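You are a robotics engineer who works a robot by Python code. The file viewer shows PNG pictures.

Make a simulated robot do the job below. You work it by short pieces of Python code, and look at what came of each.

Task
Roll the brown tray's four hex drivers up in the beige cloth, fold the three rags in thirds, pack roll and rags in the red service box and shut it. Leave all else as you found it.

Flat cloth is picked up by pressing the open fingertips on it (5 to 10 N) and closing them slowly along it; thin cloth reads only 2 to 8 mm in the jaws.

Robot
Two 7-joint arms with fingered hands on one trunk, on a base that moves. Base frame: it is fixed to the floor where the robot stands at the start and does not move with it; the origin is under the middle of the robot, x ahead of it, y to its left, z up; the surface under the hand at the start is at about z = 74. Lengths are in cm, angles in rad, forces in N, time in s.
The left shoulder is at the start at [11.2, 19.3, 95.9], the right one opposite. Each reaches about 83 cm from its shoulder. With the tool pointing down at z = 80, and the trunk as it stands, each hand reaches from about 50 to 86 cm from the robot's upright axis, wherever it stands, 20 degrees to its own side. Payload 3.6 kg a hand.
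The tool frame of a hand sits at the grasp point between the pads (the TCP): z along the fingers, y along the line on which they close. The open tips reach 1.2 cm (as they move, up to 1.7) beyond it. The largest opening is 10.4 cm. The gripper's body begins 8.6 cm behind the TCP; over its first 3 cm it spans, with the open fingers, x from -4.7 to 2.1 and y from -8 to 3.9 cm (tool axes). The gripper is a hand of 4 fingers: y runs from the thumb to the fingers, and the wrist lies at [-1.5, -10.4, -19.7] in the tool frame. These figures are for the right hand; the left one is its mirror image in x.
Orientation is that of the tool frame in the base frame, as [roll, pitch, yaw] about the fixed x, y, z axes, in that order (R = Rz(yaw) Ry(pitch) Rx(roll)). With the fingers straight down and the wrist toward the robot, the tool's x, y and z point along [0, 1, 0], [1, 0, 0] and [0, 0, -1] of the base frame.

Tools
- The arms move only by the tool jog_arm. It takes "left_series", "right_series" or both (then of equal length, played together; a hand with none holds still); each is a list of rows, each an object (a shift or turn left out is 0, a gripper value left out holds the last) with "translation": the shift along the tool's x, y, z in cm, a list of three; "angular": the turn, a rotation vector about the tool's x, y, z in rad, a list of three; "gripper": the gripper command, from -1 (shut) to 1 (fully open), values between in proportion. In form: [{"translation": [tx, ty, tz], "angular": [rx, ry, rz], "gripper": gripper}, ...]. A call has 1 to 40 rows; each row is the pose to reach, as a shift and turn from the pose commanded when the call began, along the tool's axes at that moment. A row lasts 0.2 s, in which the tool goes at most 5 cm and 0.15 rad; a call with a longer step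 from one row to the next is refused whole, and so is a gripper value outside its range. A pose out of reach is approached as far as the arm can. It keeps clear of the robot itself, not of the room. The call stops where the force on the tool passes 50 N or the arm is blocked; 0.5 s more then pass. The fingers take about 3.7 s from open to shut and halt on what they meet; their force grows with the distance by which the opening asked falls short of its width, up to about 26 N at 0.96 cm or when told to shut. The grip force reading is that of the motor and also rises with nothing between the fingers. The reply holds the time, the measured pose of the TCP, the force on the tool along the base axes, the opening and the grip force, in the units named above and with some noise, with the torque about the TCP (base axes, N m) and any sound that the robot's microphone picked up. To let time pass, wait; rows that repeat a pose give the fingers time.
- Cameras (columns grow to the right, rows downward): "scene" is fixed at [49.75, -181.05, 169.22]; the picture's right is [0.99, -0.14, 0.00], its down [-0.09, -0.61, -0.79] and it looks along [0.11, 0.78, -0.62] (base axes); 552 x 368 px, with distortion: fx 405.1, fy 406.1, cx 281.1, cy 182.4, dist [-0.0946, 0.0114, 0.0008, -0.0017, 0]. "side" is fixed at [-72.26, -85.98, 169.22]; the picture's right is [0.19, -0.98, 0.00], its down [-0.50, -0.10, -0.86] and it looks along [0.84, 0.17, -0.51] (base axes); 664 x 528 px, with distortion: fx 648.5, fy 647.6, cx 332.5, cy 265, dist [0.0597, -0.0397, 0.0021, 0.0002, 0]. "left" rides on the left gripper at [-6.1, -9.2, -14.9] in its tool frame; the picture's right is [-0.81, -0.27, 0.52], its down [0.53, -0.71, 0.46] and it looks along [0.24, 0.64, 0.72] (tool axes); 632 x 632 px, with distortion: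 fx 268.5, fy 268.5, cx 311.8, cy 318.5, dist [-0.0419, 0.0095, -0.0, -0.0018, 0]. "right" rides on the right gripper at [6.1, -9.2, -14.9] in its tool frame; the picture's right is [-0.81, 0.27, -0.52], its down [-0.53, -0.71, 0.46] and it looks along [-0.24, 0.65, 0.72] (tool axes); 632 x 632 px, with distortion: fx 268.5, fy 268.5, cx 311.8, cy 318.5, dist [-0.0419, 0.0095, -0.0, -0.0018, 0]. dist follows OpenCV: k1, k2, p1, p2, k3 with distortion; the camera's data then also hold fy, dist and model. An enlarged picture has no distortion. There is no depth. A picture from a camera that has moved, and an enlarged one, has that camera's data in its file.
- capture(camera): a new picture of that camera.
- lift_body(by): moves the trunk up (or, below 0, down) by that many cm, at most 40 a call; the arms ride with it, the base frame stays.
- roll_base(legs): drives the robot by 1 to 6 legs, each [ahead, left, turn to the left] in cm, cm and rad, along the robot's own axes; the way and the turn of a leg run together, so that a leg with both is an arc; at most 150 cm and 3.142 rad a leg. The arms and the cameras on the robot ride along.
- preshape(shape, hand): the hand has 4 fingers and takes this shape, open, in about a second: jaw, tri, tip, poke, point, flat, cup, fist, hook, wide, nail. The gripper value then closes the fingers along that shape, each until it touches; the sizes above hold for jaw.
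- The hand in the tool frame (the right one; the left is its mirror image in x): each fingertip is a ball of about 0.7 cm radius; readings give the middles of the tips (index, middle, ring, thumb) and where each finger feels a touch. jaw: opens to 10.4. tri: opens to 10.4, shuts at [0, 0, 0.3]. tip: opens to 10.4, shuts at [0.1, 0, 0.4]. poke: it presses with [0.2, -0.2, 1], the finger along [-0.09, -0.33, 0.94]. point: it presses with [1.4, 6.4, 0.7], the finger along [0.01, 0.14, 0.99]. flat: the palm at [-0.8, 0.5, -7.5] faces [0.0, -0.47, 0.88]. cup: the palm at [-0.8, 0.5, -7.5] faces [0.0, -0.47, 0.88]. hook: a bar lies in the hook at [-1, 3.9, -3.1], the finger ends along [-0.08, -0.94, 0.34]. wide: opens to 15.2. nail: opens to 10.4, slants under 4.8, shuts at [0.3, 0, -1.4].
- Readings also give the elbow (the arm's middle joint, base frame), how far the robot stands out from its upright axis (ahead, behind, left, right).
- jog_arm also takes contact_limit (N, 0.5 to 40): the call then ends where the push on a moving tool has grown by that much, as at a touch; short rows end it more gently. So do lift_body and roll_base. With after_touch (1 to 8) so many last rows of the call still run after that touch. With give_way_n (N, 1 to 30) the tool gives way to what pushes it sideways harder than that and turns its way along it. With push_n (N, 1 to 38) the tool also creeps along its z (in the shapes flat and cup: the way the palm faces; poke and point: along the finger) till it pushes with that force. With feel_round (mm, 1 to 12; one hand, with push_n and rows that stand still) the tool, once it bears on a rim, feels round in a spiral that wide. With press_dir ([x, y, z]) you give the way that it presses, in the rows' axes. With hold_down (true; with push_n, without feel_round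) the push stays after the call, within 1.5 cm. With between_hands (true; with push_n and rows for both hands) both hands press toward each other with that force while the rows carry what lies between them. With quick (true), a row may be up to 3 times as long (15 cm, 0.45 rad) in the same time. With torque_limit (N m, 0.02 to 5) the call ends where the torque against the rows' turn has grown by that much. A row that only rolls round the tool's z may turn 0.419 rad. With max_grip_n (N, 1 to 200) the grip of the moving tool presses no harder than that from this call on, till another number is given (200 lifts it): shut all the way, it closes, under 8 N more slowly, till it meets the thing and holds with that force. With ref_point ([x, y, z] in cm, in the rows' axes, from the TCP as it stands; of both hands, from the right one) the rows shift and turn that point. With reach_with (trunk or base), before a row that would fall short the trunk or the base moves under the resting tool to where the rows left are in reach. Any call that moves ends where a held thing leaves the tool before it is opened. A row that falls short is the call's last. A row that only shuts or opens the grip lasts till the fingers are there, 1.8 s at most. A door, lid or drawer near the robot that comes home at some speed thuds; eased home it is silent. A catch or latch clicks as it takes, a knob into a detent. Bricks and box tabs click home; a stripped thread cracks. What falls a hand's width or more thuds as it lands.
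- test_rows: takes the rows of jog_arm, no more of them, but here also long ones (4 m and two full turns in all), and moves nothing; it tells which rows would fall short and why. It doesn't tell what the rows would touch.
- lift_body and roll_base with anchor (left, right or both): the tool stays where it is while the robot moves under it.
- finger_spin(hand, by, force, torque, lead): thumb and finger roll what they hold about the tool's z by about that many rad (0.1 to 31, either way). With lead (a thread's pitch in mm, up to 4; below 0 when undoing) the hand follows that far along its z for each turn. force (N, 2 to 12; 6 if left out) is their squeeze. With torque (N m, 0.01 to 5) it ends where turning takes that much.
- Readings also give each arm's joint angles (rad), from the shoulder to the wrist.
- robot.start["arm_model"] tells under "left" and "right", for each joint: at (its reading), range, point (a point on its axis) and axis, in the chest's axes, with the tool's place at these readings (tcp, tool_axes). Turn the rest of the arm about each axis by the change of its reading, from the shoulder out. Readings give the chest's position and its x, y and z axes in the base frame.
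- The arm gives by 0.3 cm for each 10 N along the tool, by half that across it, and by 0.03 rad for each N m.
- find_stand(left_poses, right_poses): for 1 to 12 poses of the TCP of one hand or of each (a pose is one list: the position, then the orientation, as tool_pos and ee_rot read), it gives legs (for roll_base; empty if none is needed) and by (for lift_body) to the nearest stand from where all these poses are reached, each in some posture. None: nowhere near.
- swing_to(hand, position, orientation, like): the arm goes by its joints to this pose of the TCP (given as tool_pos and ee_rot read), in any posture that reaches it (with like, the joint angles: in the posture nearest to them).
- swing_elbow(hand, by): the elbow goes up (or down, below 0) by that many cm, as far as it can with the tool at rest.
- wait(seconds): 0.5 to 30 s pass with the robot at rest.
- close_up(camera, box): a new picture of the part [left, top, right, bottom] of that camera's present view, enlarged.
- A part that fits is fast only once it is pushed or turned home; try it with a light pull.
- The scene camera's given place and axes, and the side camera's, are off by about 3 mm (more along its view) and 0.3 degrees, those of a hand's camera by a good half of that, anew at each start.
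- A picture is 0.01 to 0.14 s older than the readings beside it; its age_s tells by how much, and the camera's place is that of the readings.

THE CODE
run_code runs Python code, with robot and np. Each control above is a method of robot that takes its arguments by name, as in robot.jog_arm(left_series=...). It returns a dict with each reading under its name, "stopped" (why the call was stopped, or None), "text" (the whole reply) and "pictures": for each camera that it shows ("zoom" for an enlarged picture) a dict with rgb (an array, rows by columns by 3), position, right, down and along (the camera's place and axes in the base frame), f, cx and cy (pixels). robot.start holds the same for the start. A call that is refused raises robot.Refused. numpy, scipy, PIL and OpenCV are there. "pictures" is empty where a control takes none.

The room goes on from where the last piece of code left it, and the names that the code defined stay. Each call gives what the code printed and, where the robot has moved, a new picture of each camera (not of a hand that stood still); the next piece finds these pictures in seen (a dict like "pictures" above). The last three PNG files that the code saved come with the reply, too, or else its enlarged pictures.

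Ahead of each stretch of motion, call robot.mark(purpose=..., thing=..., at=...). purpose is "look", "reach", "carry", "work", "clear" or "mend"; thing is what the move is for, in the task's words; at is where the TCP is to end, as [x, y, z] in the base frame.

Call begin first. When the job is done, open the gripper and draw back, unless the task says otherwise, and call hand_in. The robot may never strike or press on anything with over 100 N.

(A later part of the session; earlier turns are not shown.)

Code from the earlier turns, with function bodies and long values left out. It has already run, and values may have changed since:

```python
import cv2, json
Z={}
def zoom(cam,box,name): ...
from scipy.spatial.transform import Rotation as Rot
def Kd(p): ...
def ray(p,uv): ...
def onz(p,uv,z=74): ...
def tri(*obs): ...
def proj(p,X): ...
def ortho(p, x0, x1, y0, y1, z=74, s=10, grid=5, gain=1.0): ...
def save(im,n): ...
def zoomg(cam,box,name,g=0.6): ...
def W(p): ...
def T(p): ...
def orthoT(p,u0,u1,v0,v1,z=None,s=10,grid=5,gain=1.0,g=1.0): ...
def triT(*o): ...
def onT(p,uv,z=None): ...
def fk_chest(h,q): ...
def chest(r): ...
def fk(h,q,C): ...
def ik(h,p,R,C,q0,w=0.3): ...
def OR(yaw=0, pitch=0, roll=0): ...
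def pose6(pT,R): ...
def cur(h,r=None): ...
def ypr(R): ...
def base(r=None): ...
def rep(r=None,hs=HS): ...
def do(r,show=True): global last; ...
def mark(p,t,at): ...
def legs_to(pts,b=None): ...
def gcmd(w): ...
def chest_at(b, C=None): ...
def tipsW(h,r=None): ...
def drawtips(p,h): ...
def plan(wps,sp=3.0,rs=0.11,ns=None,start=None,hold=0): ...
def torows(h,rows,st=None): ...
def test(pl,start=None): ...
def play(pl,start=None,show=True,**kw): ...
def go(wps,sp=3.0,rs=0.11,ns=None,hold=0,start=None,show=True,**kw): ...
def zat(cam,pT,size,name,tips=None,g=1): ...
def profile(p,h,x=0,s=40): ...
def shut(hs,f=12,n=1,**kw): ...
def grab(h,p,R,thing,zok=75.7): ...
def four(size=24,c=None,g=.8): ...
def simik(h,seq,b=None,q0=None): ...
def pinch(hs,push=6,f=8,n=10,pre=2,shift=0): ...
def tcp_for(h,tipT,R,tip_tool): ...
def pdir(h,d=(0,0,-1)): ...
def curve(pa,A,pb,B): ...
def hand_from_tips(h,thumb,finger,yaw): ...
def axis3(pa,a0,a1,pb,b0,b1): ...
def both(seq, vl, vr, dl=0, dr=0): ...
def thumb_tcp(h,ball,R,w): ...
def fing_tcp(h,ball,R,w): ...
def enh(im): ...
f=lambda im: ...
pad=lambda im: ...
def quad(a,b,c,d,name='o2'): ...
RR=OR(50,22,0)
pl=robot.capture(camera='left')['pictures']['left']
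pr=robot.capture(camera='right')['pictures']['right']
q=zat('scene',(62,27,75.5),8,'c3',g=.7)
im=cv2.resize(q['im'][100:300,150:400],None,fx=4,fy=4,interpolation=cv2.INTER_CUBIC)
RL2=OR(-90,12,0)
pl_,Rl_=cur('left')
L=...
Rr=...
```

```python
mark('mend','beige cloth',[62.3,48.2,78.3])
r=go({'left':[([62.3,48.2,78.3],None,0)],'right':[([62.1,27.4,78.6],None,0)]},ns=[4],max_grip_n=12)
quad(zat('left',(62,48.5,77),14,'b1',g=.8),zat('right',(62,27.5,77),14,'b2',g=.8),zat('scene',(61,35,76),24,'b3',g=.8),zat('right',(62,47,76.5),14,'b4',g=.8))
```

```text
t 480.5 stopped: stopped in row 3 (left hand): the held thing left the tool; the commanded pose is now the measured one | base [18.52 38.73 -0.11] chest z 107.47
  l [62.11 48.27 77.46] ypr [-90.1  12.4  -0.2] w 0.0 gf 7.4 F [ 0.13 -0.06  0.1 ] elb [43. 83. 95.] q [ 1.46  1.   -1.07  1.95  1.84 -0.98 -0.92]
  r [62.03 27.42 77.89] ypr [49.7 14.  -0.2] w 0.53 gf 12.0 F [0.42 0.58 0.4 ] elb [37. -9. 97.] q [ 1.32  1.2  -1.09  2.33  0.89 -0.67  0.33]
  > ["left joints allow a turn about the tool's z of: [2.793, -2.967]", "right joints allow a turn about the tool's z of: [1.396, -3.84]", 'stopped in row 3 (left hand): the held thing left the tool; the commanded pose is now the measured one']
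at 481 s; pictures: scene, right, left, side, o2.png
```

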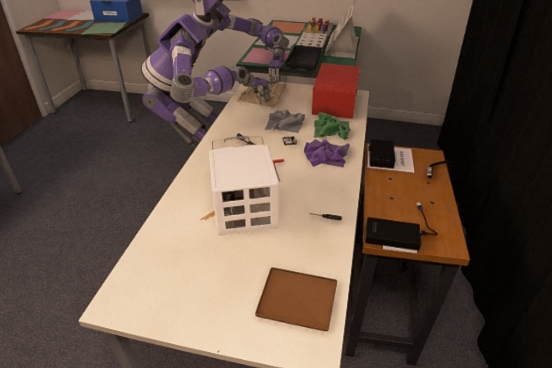

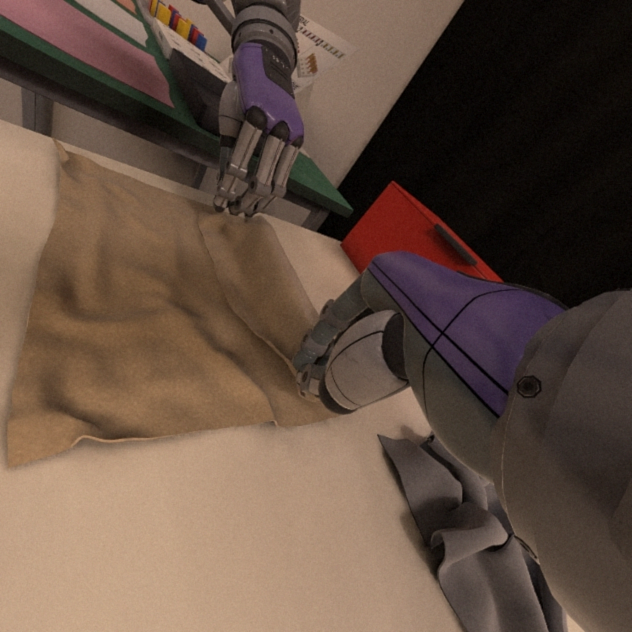

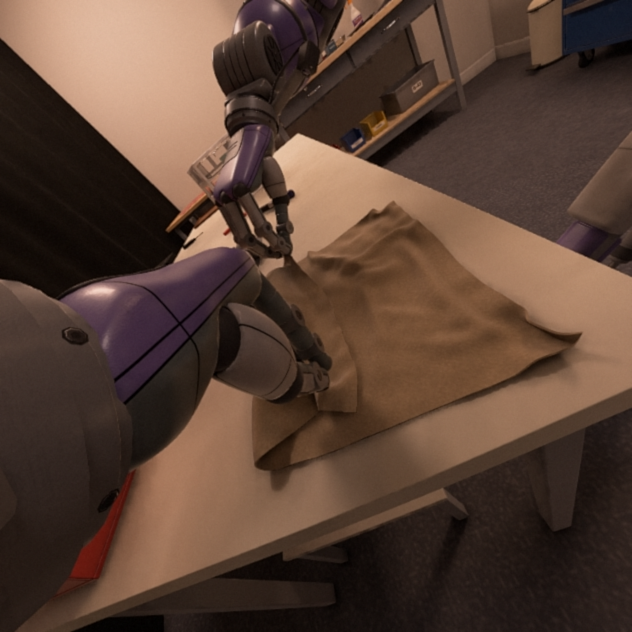

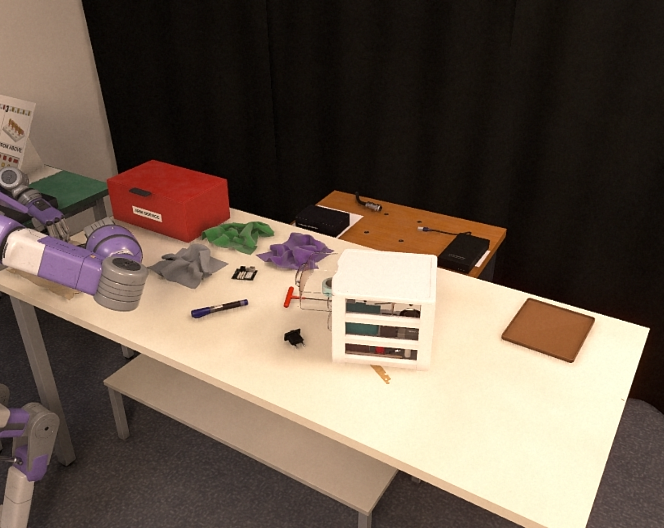

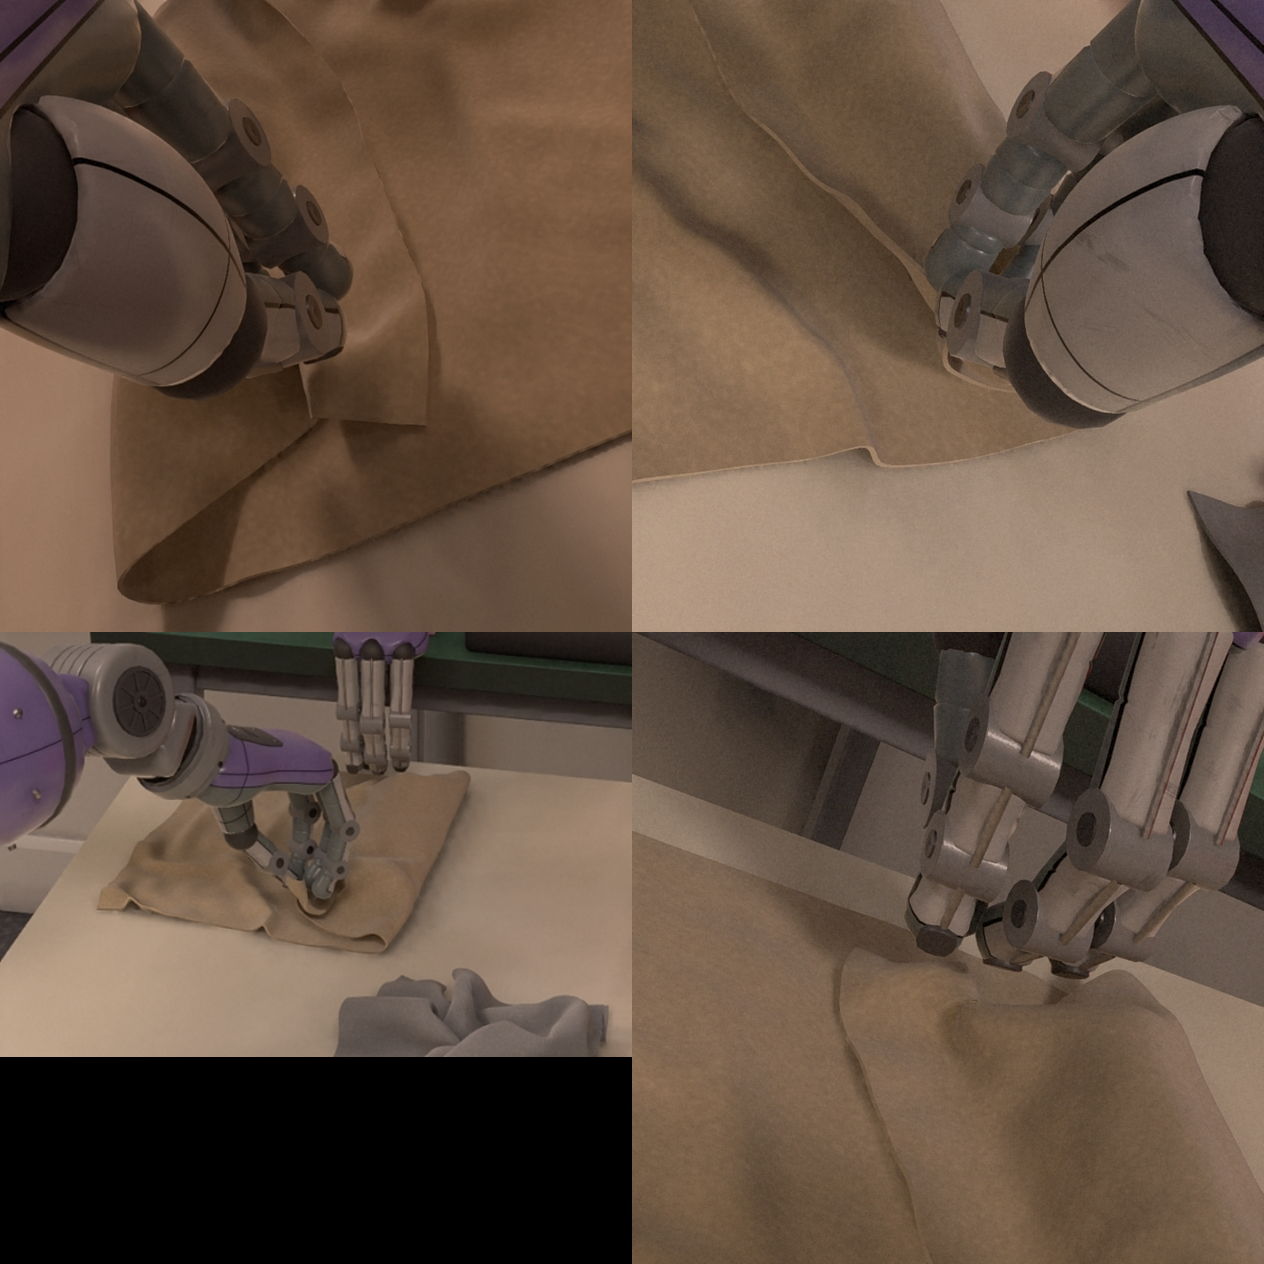

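```python
a=zat('left',(62,49.5,75),8,'b1',g=.7);b=zat('right',(62,48.5,75.5),9,'b4',g=.7);c=zat('side',(61,48,75),12,'b3',g=.7);d=zat('scene',(62,48,75.5),10,'b2',g=.7)
quad(a,b,c,d)
for uv in[(428,426),(312,420),(300,365),(345,340),(425,290)]: pass
print(T(a['position']),T(b['position']))
```

```text
[56.03 60.39 90.03] [49.31 21.97 90.13]
at 481 s; pictures: o2.png
```

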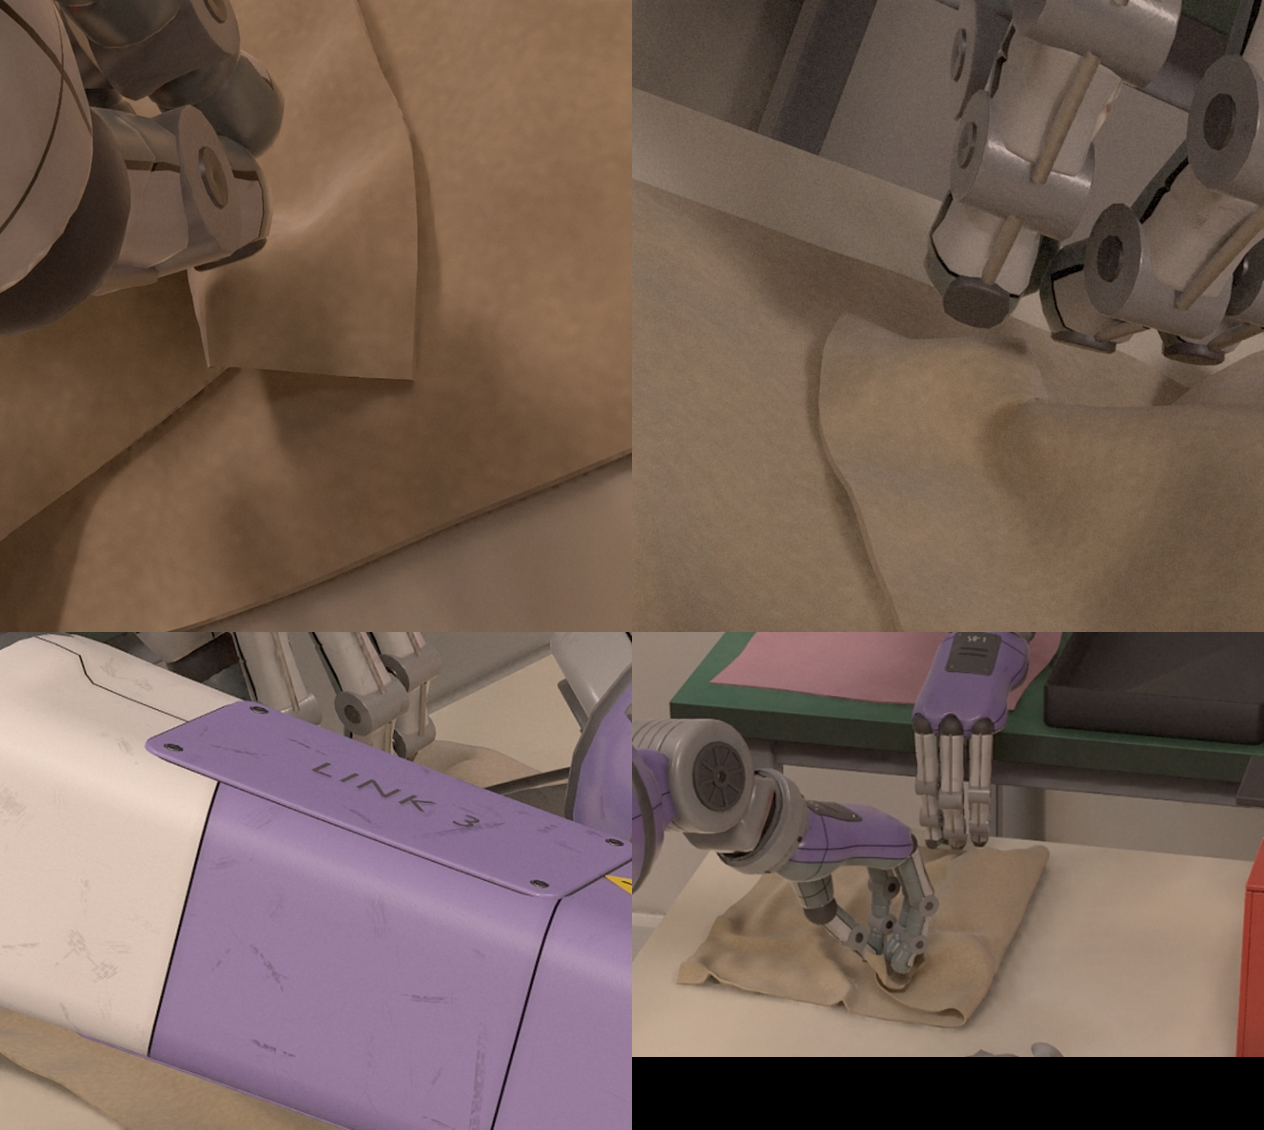

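```python
print('tip',triT((Z['b1'],(412,379)),(Z['b4'],(845-632,313))))
for uv in[(412,379),(208,366),(190,275),(235,368),(290,225),(410,135)]:
    print(uv,[onT(Z['b1'],uv,z).round(1) for z in(74.5,75,75.5,76,76.5)])
for uv in[(845,313),(920,340),(1020,345),(1045,400),(980,370),(820,400)]:
    uv=(uv[0]-632,uv[1]);print(uv,[onT(Z['b4'],uv,z).round(1) for z in(74.5,75,75.5,76,76.5)])
print('pleat',triT((Z['b1'],(208,366)),(Z['b4'],(1015-632,342))),triT((Z['b1'],(190,275)),(Z['b4'],(1030-632,375))))
```

```text
tip (array([61.33, 50.39, 74.06]), array([0.02, 0.02]))
(412, 379) [array([61.2, 50.7, 74.5]), array([61., 51., 75.]), array([60.9, 51.3, 75.5]), array([60.7, 51.6, 76. ]), array([60.5, 51.9, 76.5])]
(208, 366) [array([63.9, 49.1, 74.5]), array([63.7, 49.4, 75. ]), array([63.4, 49.8, 75.5]), array([63.2, 50.1, 76. ]), array([62.9, 50.5, 76.5])]
(190, 275) [array([63.9, 47.5, 74.5]), array([63.7, 47.9, 75. ]), array([63.4, 48.4, 75.5]), array([63.2, 48.8, 76. ]), array([62.9, 49.2, 76.5])]
(235, 368) [array([63.5, 49.3, 74.5]), array([63.3, 49.6, 75. ]), array([63.1, 50. , 75.5]), array([62.8, 50.4, 76. ]), array([62.6, 50.7, 76.5])]
(290, 225) [array([62.2, 47.6, 74.5]), array([62. , 48.1, 75. ]), array([61.8, 48.5, 75.5]), array([61.6, 48.9, 76. ]), array([61.4, 49.3, 76.5])]
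(410, 135) [array([60.1, 47.3, 74.5]), array([60. , 47.7, 75. ]), array([59.8, 48.2, 75.5]), array([59.7, 48.6, 76. ]), array([59.6, 49. , 76.5])]
(213, 313) [array([61. , 49.6, 74.5]), array([60.6, 48.7, 75. ]), array([60.2, 47.8, 75.5]), array([59.9, 47. , 76. ]), array([59.5, 46.1, 76.5])]
(288, 340) [array([62.1, 49.5, 74.5]), array([61.7, 48.6, 75. ]), array([61.3, 47.8, 75.5]), array([60.9, 46.9, 76. ]), array([60.5, 46. , 76.5])]
(388, 345) [array([64. , 50.3, 74.5]), array([63.5, 49.4, 75. ]), array([63. , 48.5, 75.5]), array([62.6, 47.6, 76. ]), array([62.1, 46.7, 76.5])]
(413, 400) [array([64. , 48.9, 74.5]), array([63.5, 48. , 75. ]), array([63. , 47.2, 75.5]), array([62.6, 46.3, 76. ]), array([62.1, 45.5, 76.5])]
(348, 370) [array([63. , 49.2, 74.5]), array([62.5, 48.3, 75. ]), array([62.1, 47.5, 75.5]), array([61.7, 46.6, 76. ]), array([61.2, 45.7, 76.5])]
(188, 400) [array([60.1, 47.1, 74.5]), array([59.7, 46.3, 75. ]), array([59.4, 45.5, 75.5]), array([59. , 44.7, 76. ]), array([58.7, 43.9, 76.5])]
pleat (array([63.55, 49.5 , 75.03]), array([0.11, 0.11])) (array([63.37, 48.26, 75.27]), array([0.15, 0.15]))
at 481 s; pictures: none, as the robot has not moved
```

```python
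RL=OR(-22,0,0)
simik('left',[([62.6,48.6,75.45],RL),([70,48.3,84.5],RL),([80,48,76.5],RL)])
mark('mend','beige cloth',[62.6,48.6,75.45])
r=go({'left':[([62.4,48.6,79.0],OR(-60,6,0),2.0),([62.6,48.7,78.0],RL,3.7),([62.6,48.7,75.48],RL,3.7)]},ns=[5,6,5],contact_limit=4)
print(T(tipsW('left')))
quad(zat('left',(62.6,48.7,75),12,'b1',g=.7),zat('right',(62,48.5,75.5),12,'b4',g=.7),zat('scene',(62,48,75.5),10,'b2',g=.7),zat('side',(61,48,75),12,'b3',g=.7))
```

```text
l [62.6  48.6  75.45] [-22.  -0.   0.] q [ 1.08  0.76 -0.77  2.35  0.52 -1.47  0.7 ] err 0.0 0.00 elb [40. 78. 86.] wr [53. 54. 95.]
  l [70.  48.3 84.5] [-22.  -0.   0.] q [ 1.4   0.63 -0.69  2.14  0.76 -1.63  0.6 ] err 0.0 0.00 elb [48. 75. 89.] wr [ 61.  54. 104.]
  l [80.  48.  76.5] [-22.  -0.   0.] q [ 1.42  0.5  -0.78  1.65  0.67 -1.31  0.38] err 0.0 0.00 elb [49. 71. 88.] wr [71. 53. 96.]
t 484.5 stopped: None | base [18.52 38.73 -0.11] chest z 107.48
  l [62.63 48.71 75.5 ] ypr [-22.    0.1   0.2] w 3.74 gf 0.0 F [ 0.37 -0.72  0.  ] elb [43. 81. 92.] q [ 1.38  0.91 -1.13  2.35  0.57 -1.33  0.93]
  > ["left joints allow a turn about the tool's z of: [4.014, -1.745]"]
[[64.64 47.18 75.19]
 [65.51 48.8  75.07]
 [66.1  50.38 75.54]
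 [60.25 49.75 75.25]]
at 484 s; pictures: scene, left, side, o2.png
```

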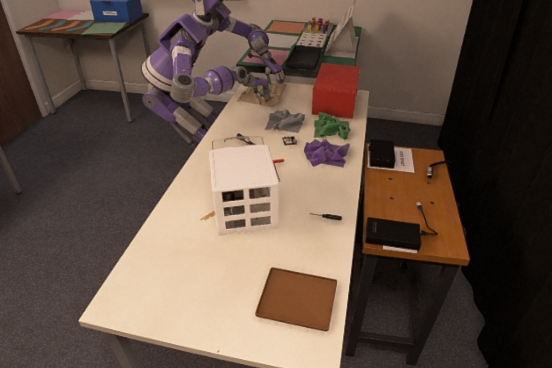

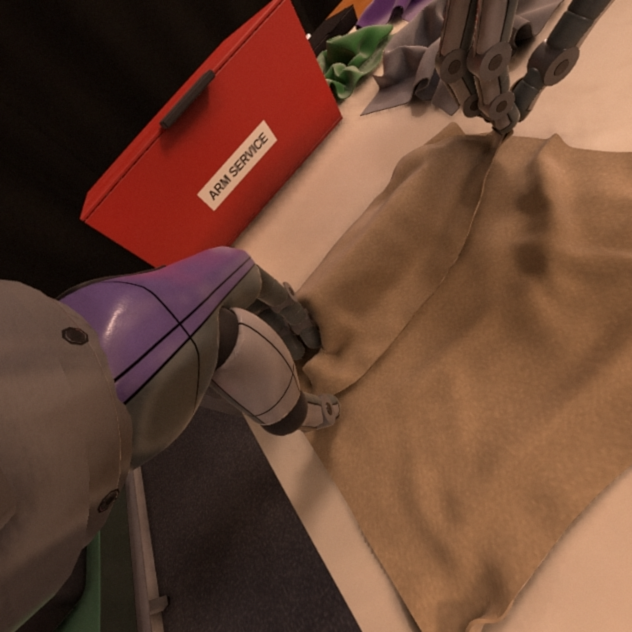

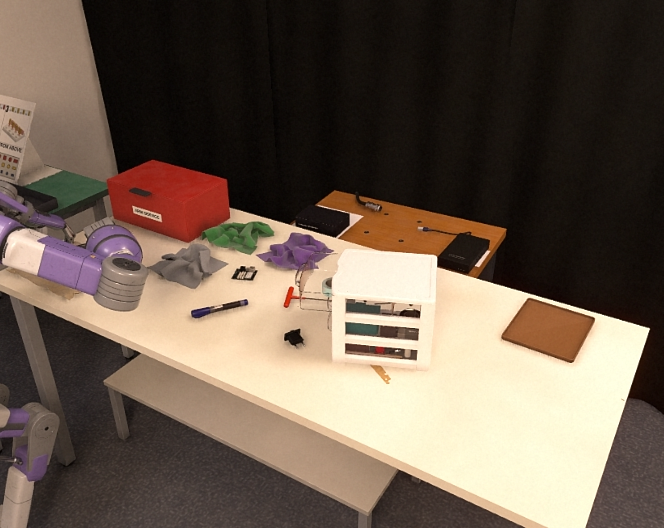

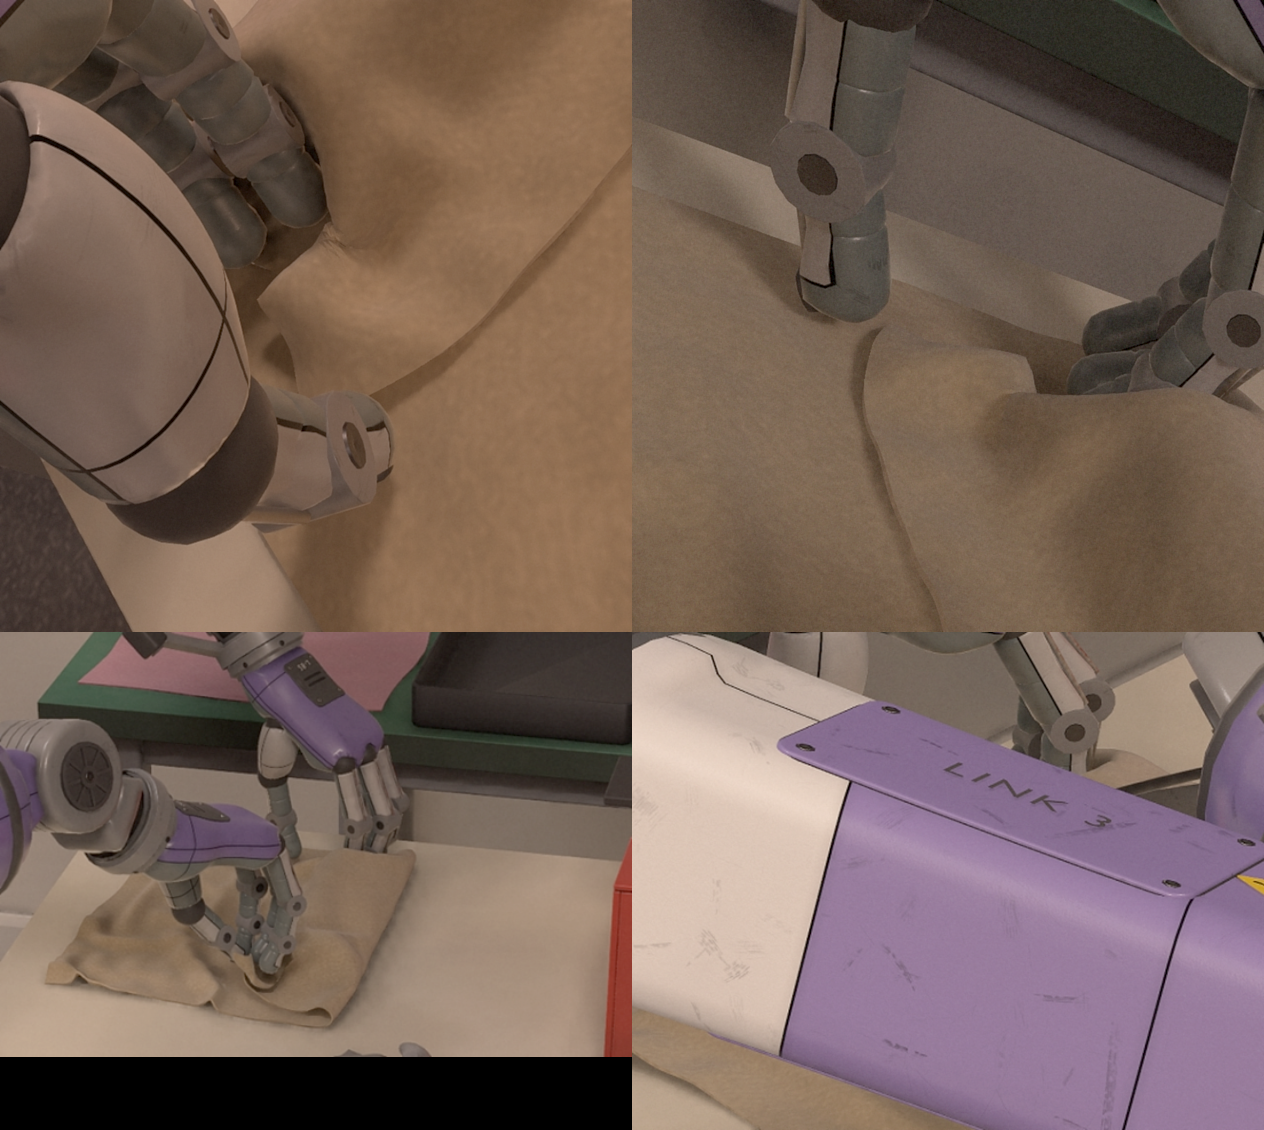

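```python
mark('mend','beige cloth',[62.4,48.4,75.4])
r=go({'left':[([62.6,48.55,75.38],OR(-22,2.5),3.0),([62.4,48.4,75.4],OR(-22,2.5),0)]},ns=[2,9],hold=1,contact_limit=7,max_grip_n=12)
if not r['stopped']:
    mark('mend','beige cloth',[62.6,48.3,78.2])
    r=go({'left':[([62.6,48.3,78.2],None,0)],'right':[([62.2,27.4,78.5],None,0)]},ns=[4],max_grip_n=12)
quad(zat('left',(62.6,48.7,76.5),14,'b1',g=.7),zat('right',(62,47.5,76),14,'b4',g=.7),zat('scene',(62,38,75.5),24,'b2',g=.7),zat('left',(62,29,76),14,'b3',g=.7))
```

```text
t 488.0 stopped: None | base [18.52 38.73 -0.11] chest z 107.48
  l [62.39 48.39 75.38] ypr [-22.2   2.3   0. ] w 1.1 gf 11.7 F [ 0.21 -0.56  0.1 ] elb [42. 81. 92.] q [ 1.35  0.92 -1.13  2.37  0.51 -1.3   0.95]
  > ["left joints allow a turn about the tool's z of: [4.014, -0.873]"]
t 489.5 stopped: None | base [18.52 38.73 -0.11] chest z 107.48
  l [62.56 48.35 78.18] ypr [-22.2   2.3   0. ] w 0.72 gf 12.2 F [ 0.37 -0.72 -0.4 ] elb [43. 81. 93.] q [ 1.41  0.92 -1.09  2.4   0.59 -1.37  0.94]
  r [62.23 27.42 78.54] ypr [49.7 14.  -0.2] w 0.53 gf 11.7 F [0.36 0.46 0.4 ] elb [38. -9. 97.] q [ 1.34  1.2  -1.08  2.33  0.91 -0.68  0.32]
  > ["left joints allow a turn about the tool's z of: [4.014, -0.698]", "right joints allow a turn about the tool's z of: [1.396, -3.665]"]
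at 490 s; pictures: scene, right, left, side, o2.png
```

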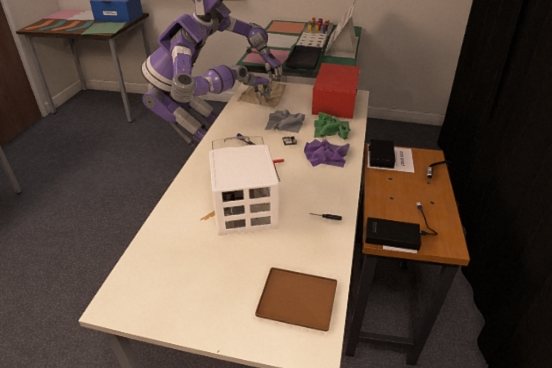

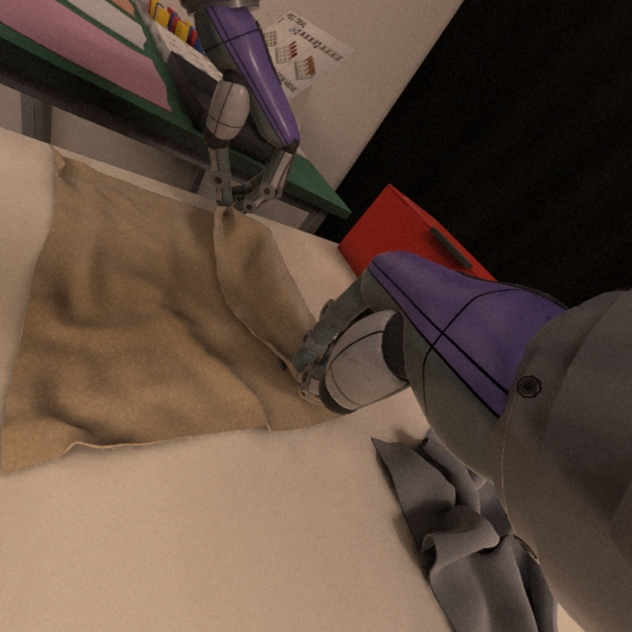

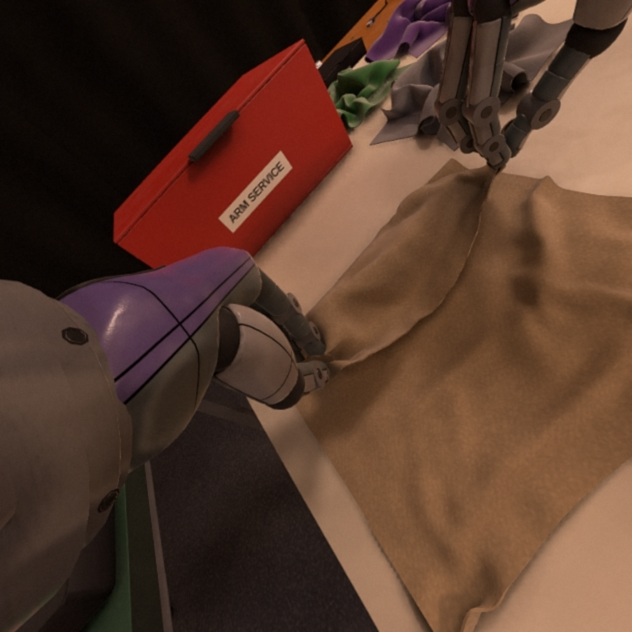

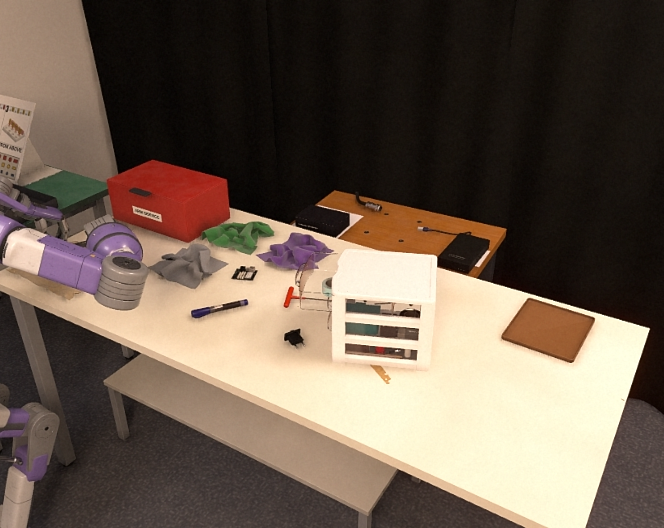

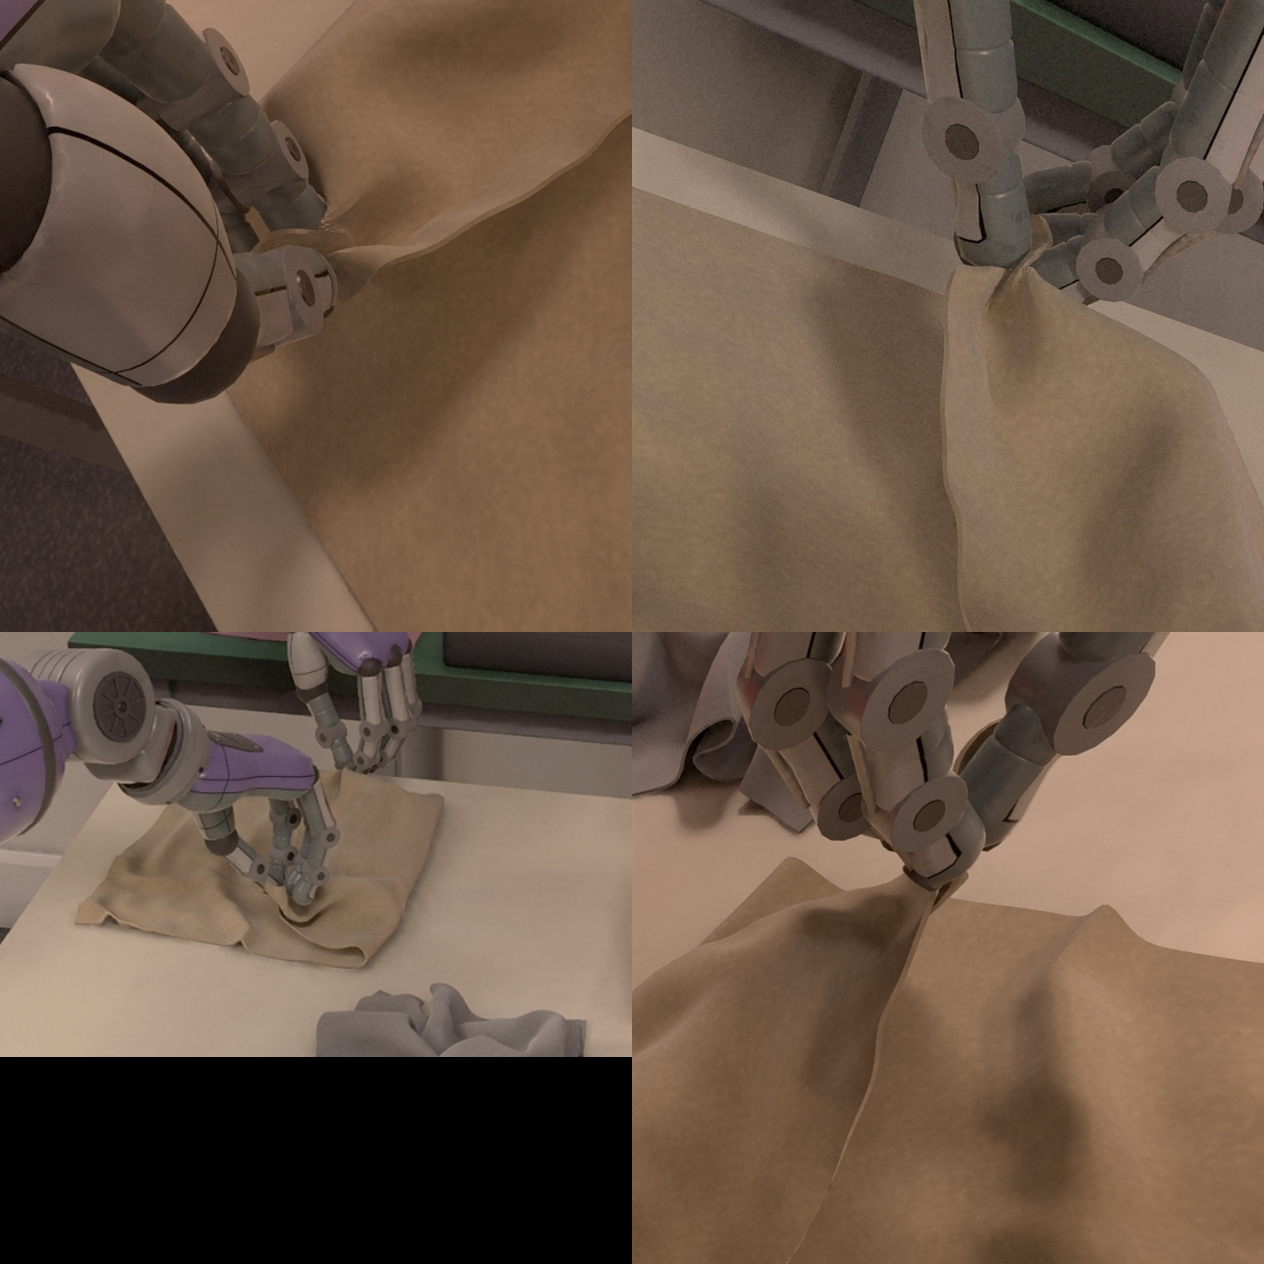

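```python
def RV(a,R):
    # lean the hand's body toward +u by a deg
    return Rot.from_rotvec(np.radians(a)*W([0,1,0])).as_matrix()@R
pl_,Rl_=cur('left');pr_,Rr_=cur('right')
L=[([65,48.5,81.3],RV(5,OR(-30,0)),0),([70.5,48.6,83],RV(12,OR(-40,0)),0),([75.5,48.6,81.3],RV(18,OR(-45,0)),0),([78.2,48.5,78.0],RV(18,OR(-45,0)),0)]
Rr=[([64.7,27.2,81.8],RV(5,OR(50,10)),0),([70.2,26.8,83.8],RV(12,OR(50,5)),0),([75.7,26.5,82],RV(18,OR(50,0)),0),([78.5,26.3,78.2],RV(18,OR(50,0)),0)]
simik('left',[(a,b) for a,b,c in L]);simik('right',[(a,b) for a,b,c in Rr])
mark('mend','beige cloth',L[-1][0])
r=go({'left':L,'right':Rr},sp=1.8,rs=.09,max_grip_n=12)
quad(zat('left',(77,47,76),22,'b1',g=.7),zat('right',(77,28,76),22,'b4',g=.7),zat('scene',(72,38,75.5),30,'b2',g=.7),zat('side',(72,38,76),30,'b3',g=.7))
```

```text
l [65.  48.5 81.3] [-30.  -4.  -3.] q [ 1.55  0.88 -1.01  2.23  0.96 -1.37  0.69] err 0.0 0.00 elb [46. 80. 95.] wr [ 58.  55. 102.]
  l [70.5 48.6 83. ] [-41.  -9.  -8.] q [ 1.65  0.75 -0.96  1.86  1.26 -1.39  0.29] err 0.0 0.00 elb [49. 77. 96.] wr [ 68.  56. 104.]
  l [75.5 48.6 81.3] [-46. -13. -13.] q [ 1.71  0.59 -0.97  1.47  1.37 -1.42  0.  ] err 0.0 0.00 elb [52. 73. 96.] wr [ 76.  57. 102.]
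  l [78.2 48.5 78. ] [-46. -13. -13.] q [ 1.7   0.52 -0.99  1.29  1.35 -1.36 -0.11] err 0.0 0.00 elb [53. 71. 95.] wr [78. 57. 99.]
  r [64.7 27.2 81.8] [49.  7.  4.] q [ 1.53  1.1  -1.05  2.21  1.23 -0.92  0.2 ] err 0.0 0.00 elb [41. -7. 98.] wr [ 59.  16. 100.]
  r [70.2 26.8 83.8] [50. -3.  9.] q [ 1.71  0.89 -1.05  1.86  1.47 -1.19  0.05] err 0.0 0.00 elb [47. -3. 98.] wr [ 68.  17. 104.]
  r [75.7 26.5 82. ] [ 51. -11.  14.] q [ 1.81  0.66 -1.1   1.41  1.54 -1.36 -0.14] err 0.0 0.00 elb [52.  2. 98.] wr [ 76.  18. 102.]
  r [78.5 26.3 78.2] [ 51. -11.  14.] q [ 1.79  0.57 -1.12  1.21  1.53 -1.31 -0.28] err 0.0 0.00 elb [53.  5. 97.] wr [79. 17. 99.]
t 493.1 stopped: None | base [18.52 38.73 -0.11] chest z 107.5
  l [78.22 48.46 77.98] ypr [-46.4 -12.2 -13. ] w 0.71 gf 12.5 F [-0.45 -0.81  0.1 ] elb [53. 71. 95.] q [ 1.72  0.53 -1.03  1.29  1.38 -1.33 -0.11]
  r [78.49 26.25 78.2 ] ypr [ 51.4 -11.5  13.9] w 0.52 gf 12.2 F [-0.15 -0.16  0.3 ] elb [53.  5. 97.] q [ 1.8   0.58 -1.15  1.22  1.55 -1.29 -0.27]
  > ["left joints allow a turn about the tool's z of: [0.873, -2.269]", "right joints allow a turn about the tool's z of: [2.443, -0.698]"]
at 493 s; pictures: scene, right, left, side, o2.png
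```

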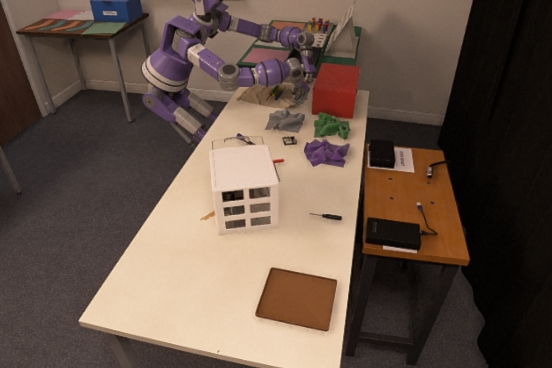

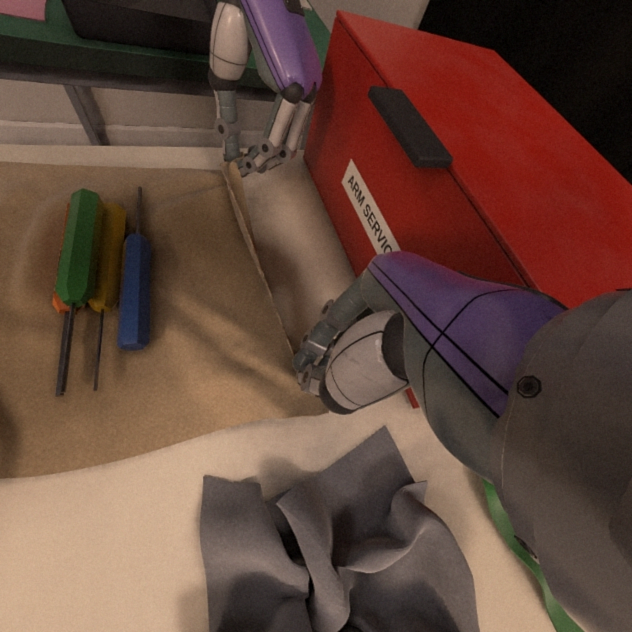

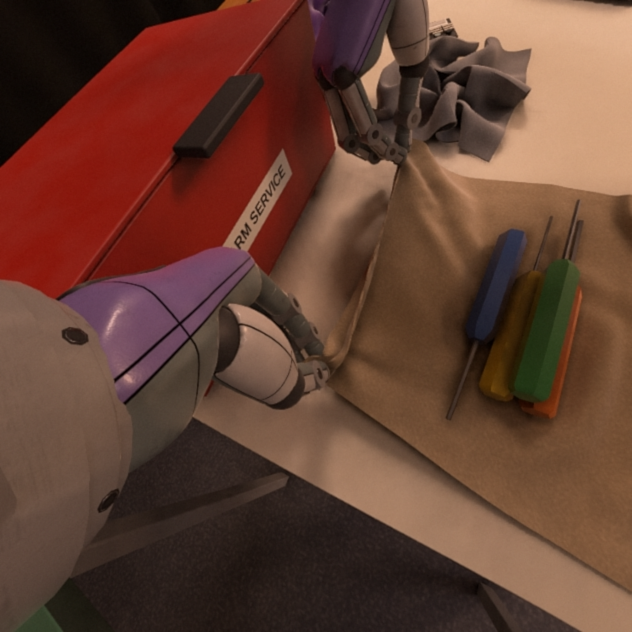

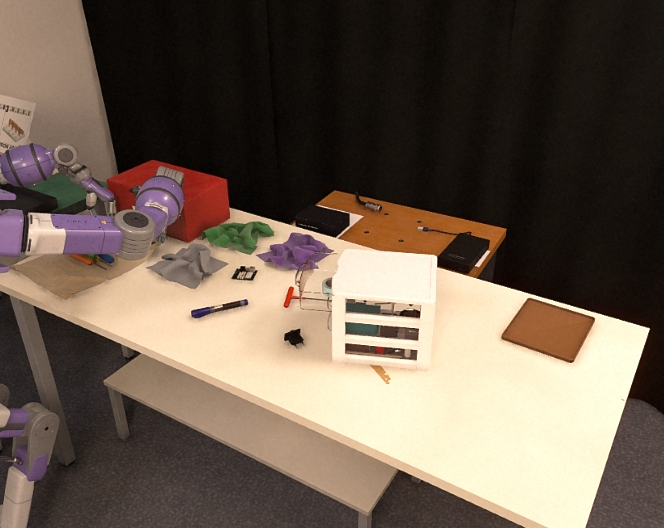

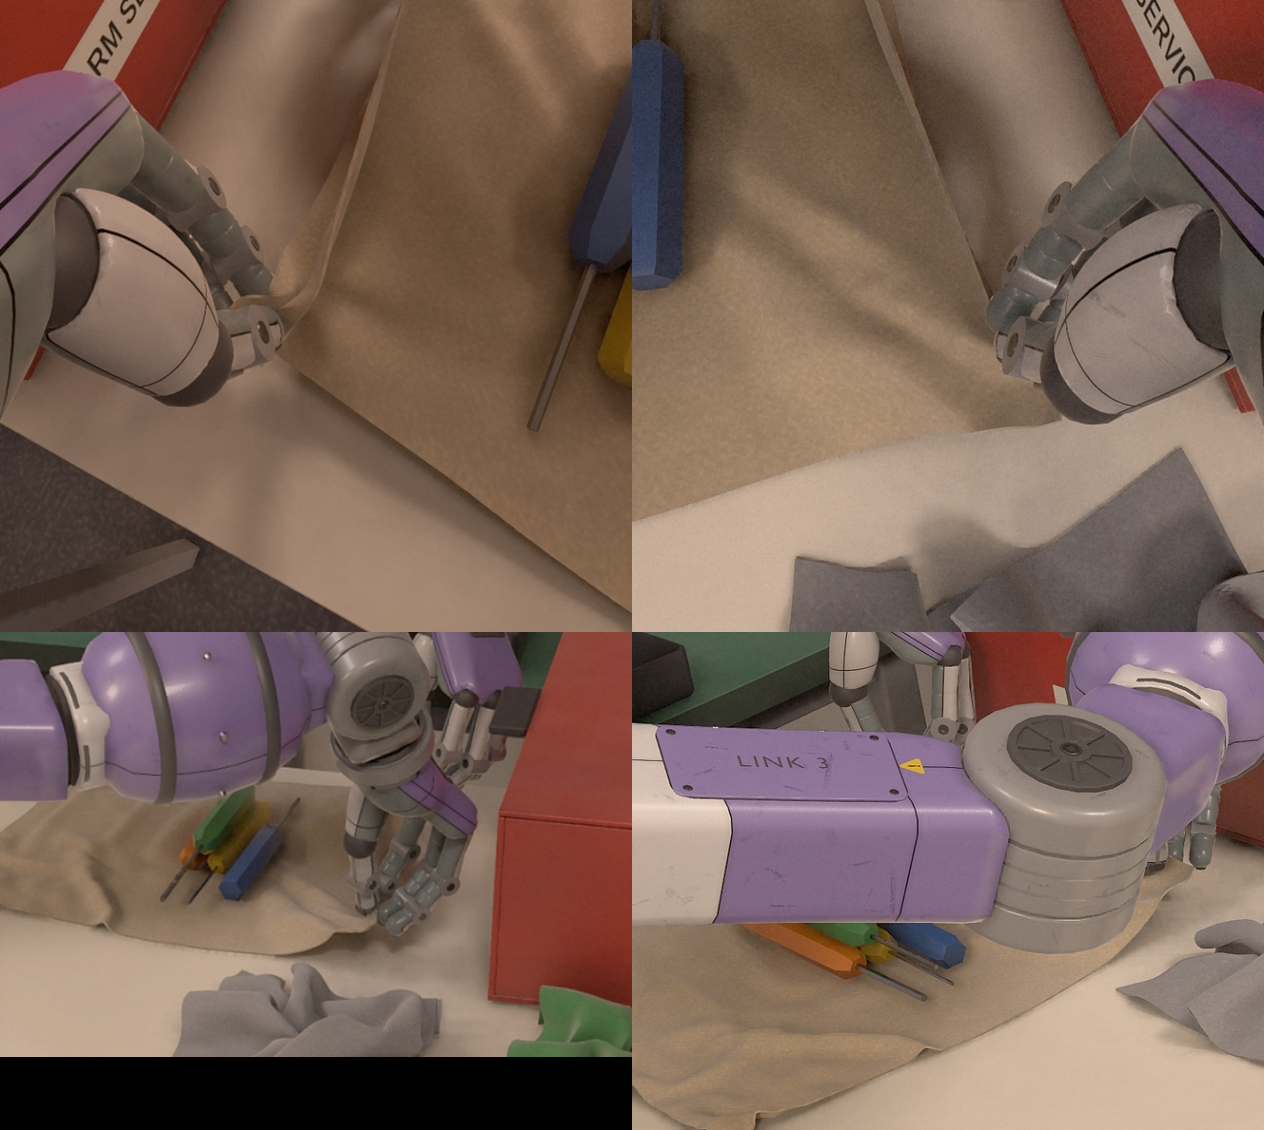

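```python
pl=robot.capture(camera='left')['pictures']['left'];pr=robot.capture(camera='right')['pictures']['right'];ps=robot.capture(camera='scene')['pictures']['scene']
a=zat('left',(67,39,75.5),22,'b1',g=.7);b=zat('right',(67,39,75.5),22,'b4',g=.7);c=zat('scene',(62,38,75),34,'b2',g=.7);d=zat('side',(64,34,75.5),16,'b3',g=.7)
quad(a,b,c,d)
save(np.hstack([orthoT(pl,46,86,22,56,75.2,16,2,g=.8),orthoT(pr,46,86,22,56,75.2,16,2,g=.8)]),'o1')
save(orthoT(c,44,88,20,58,74.3,14,2,g=.8),'o3')
```

```text
at 493 s; pictures: o2.png, o1.png, o3.png
```

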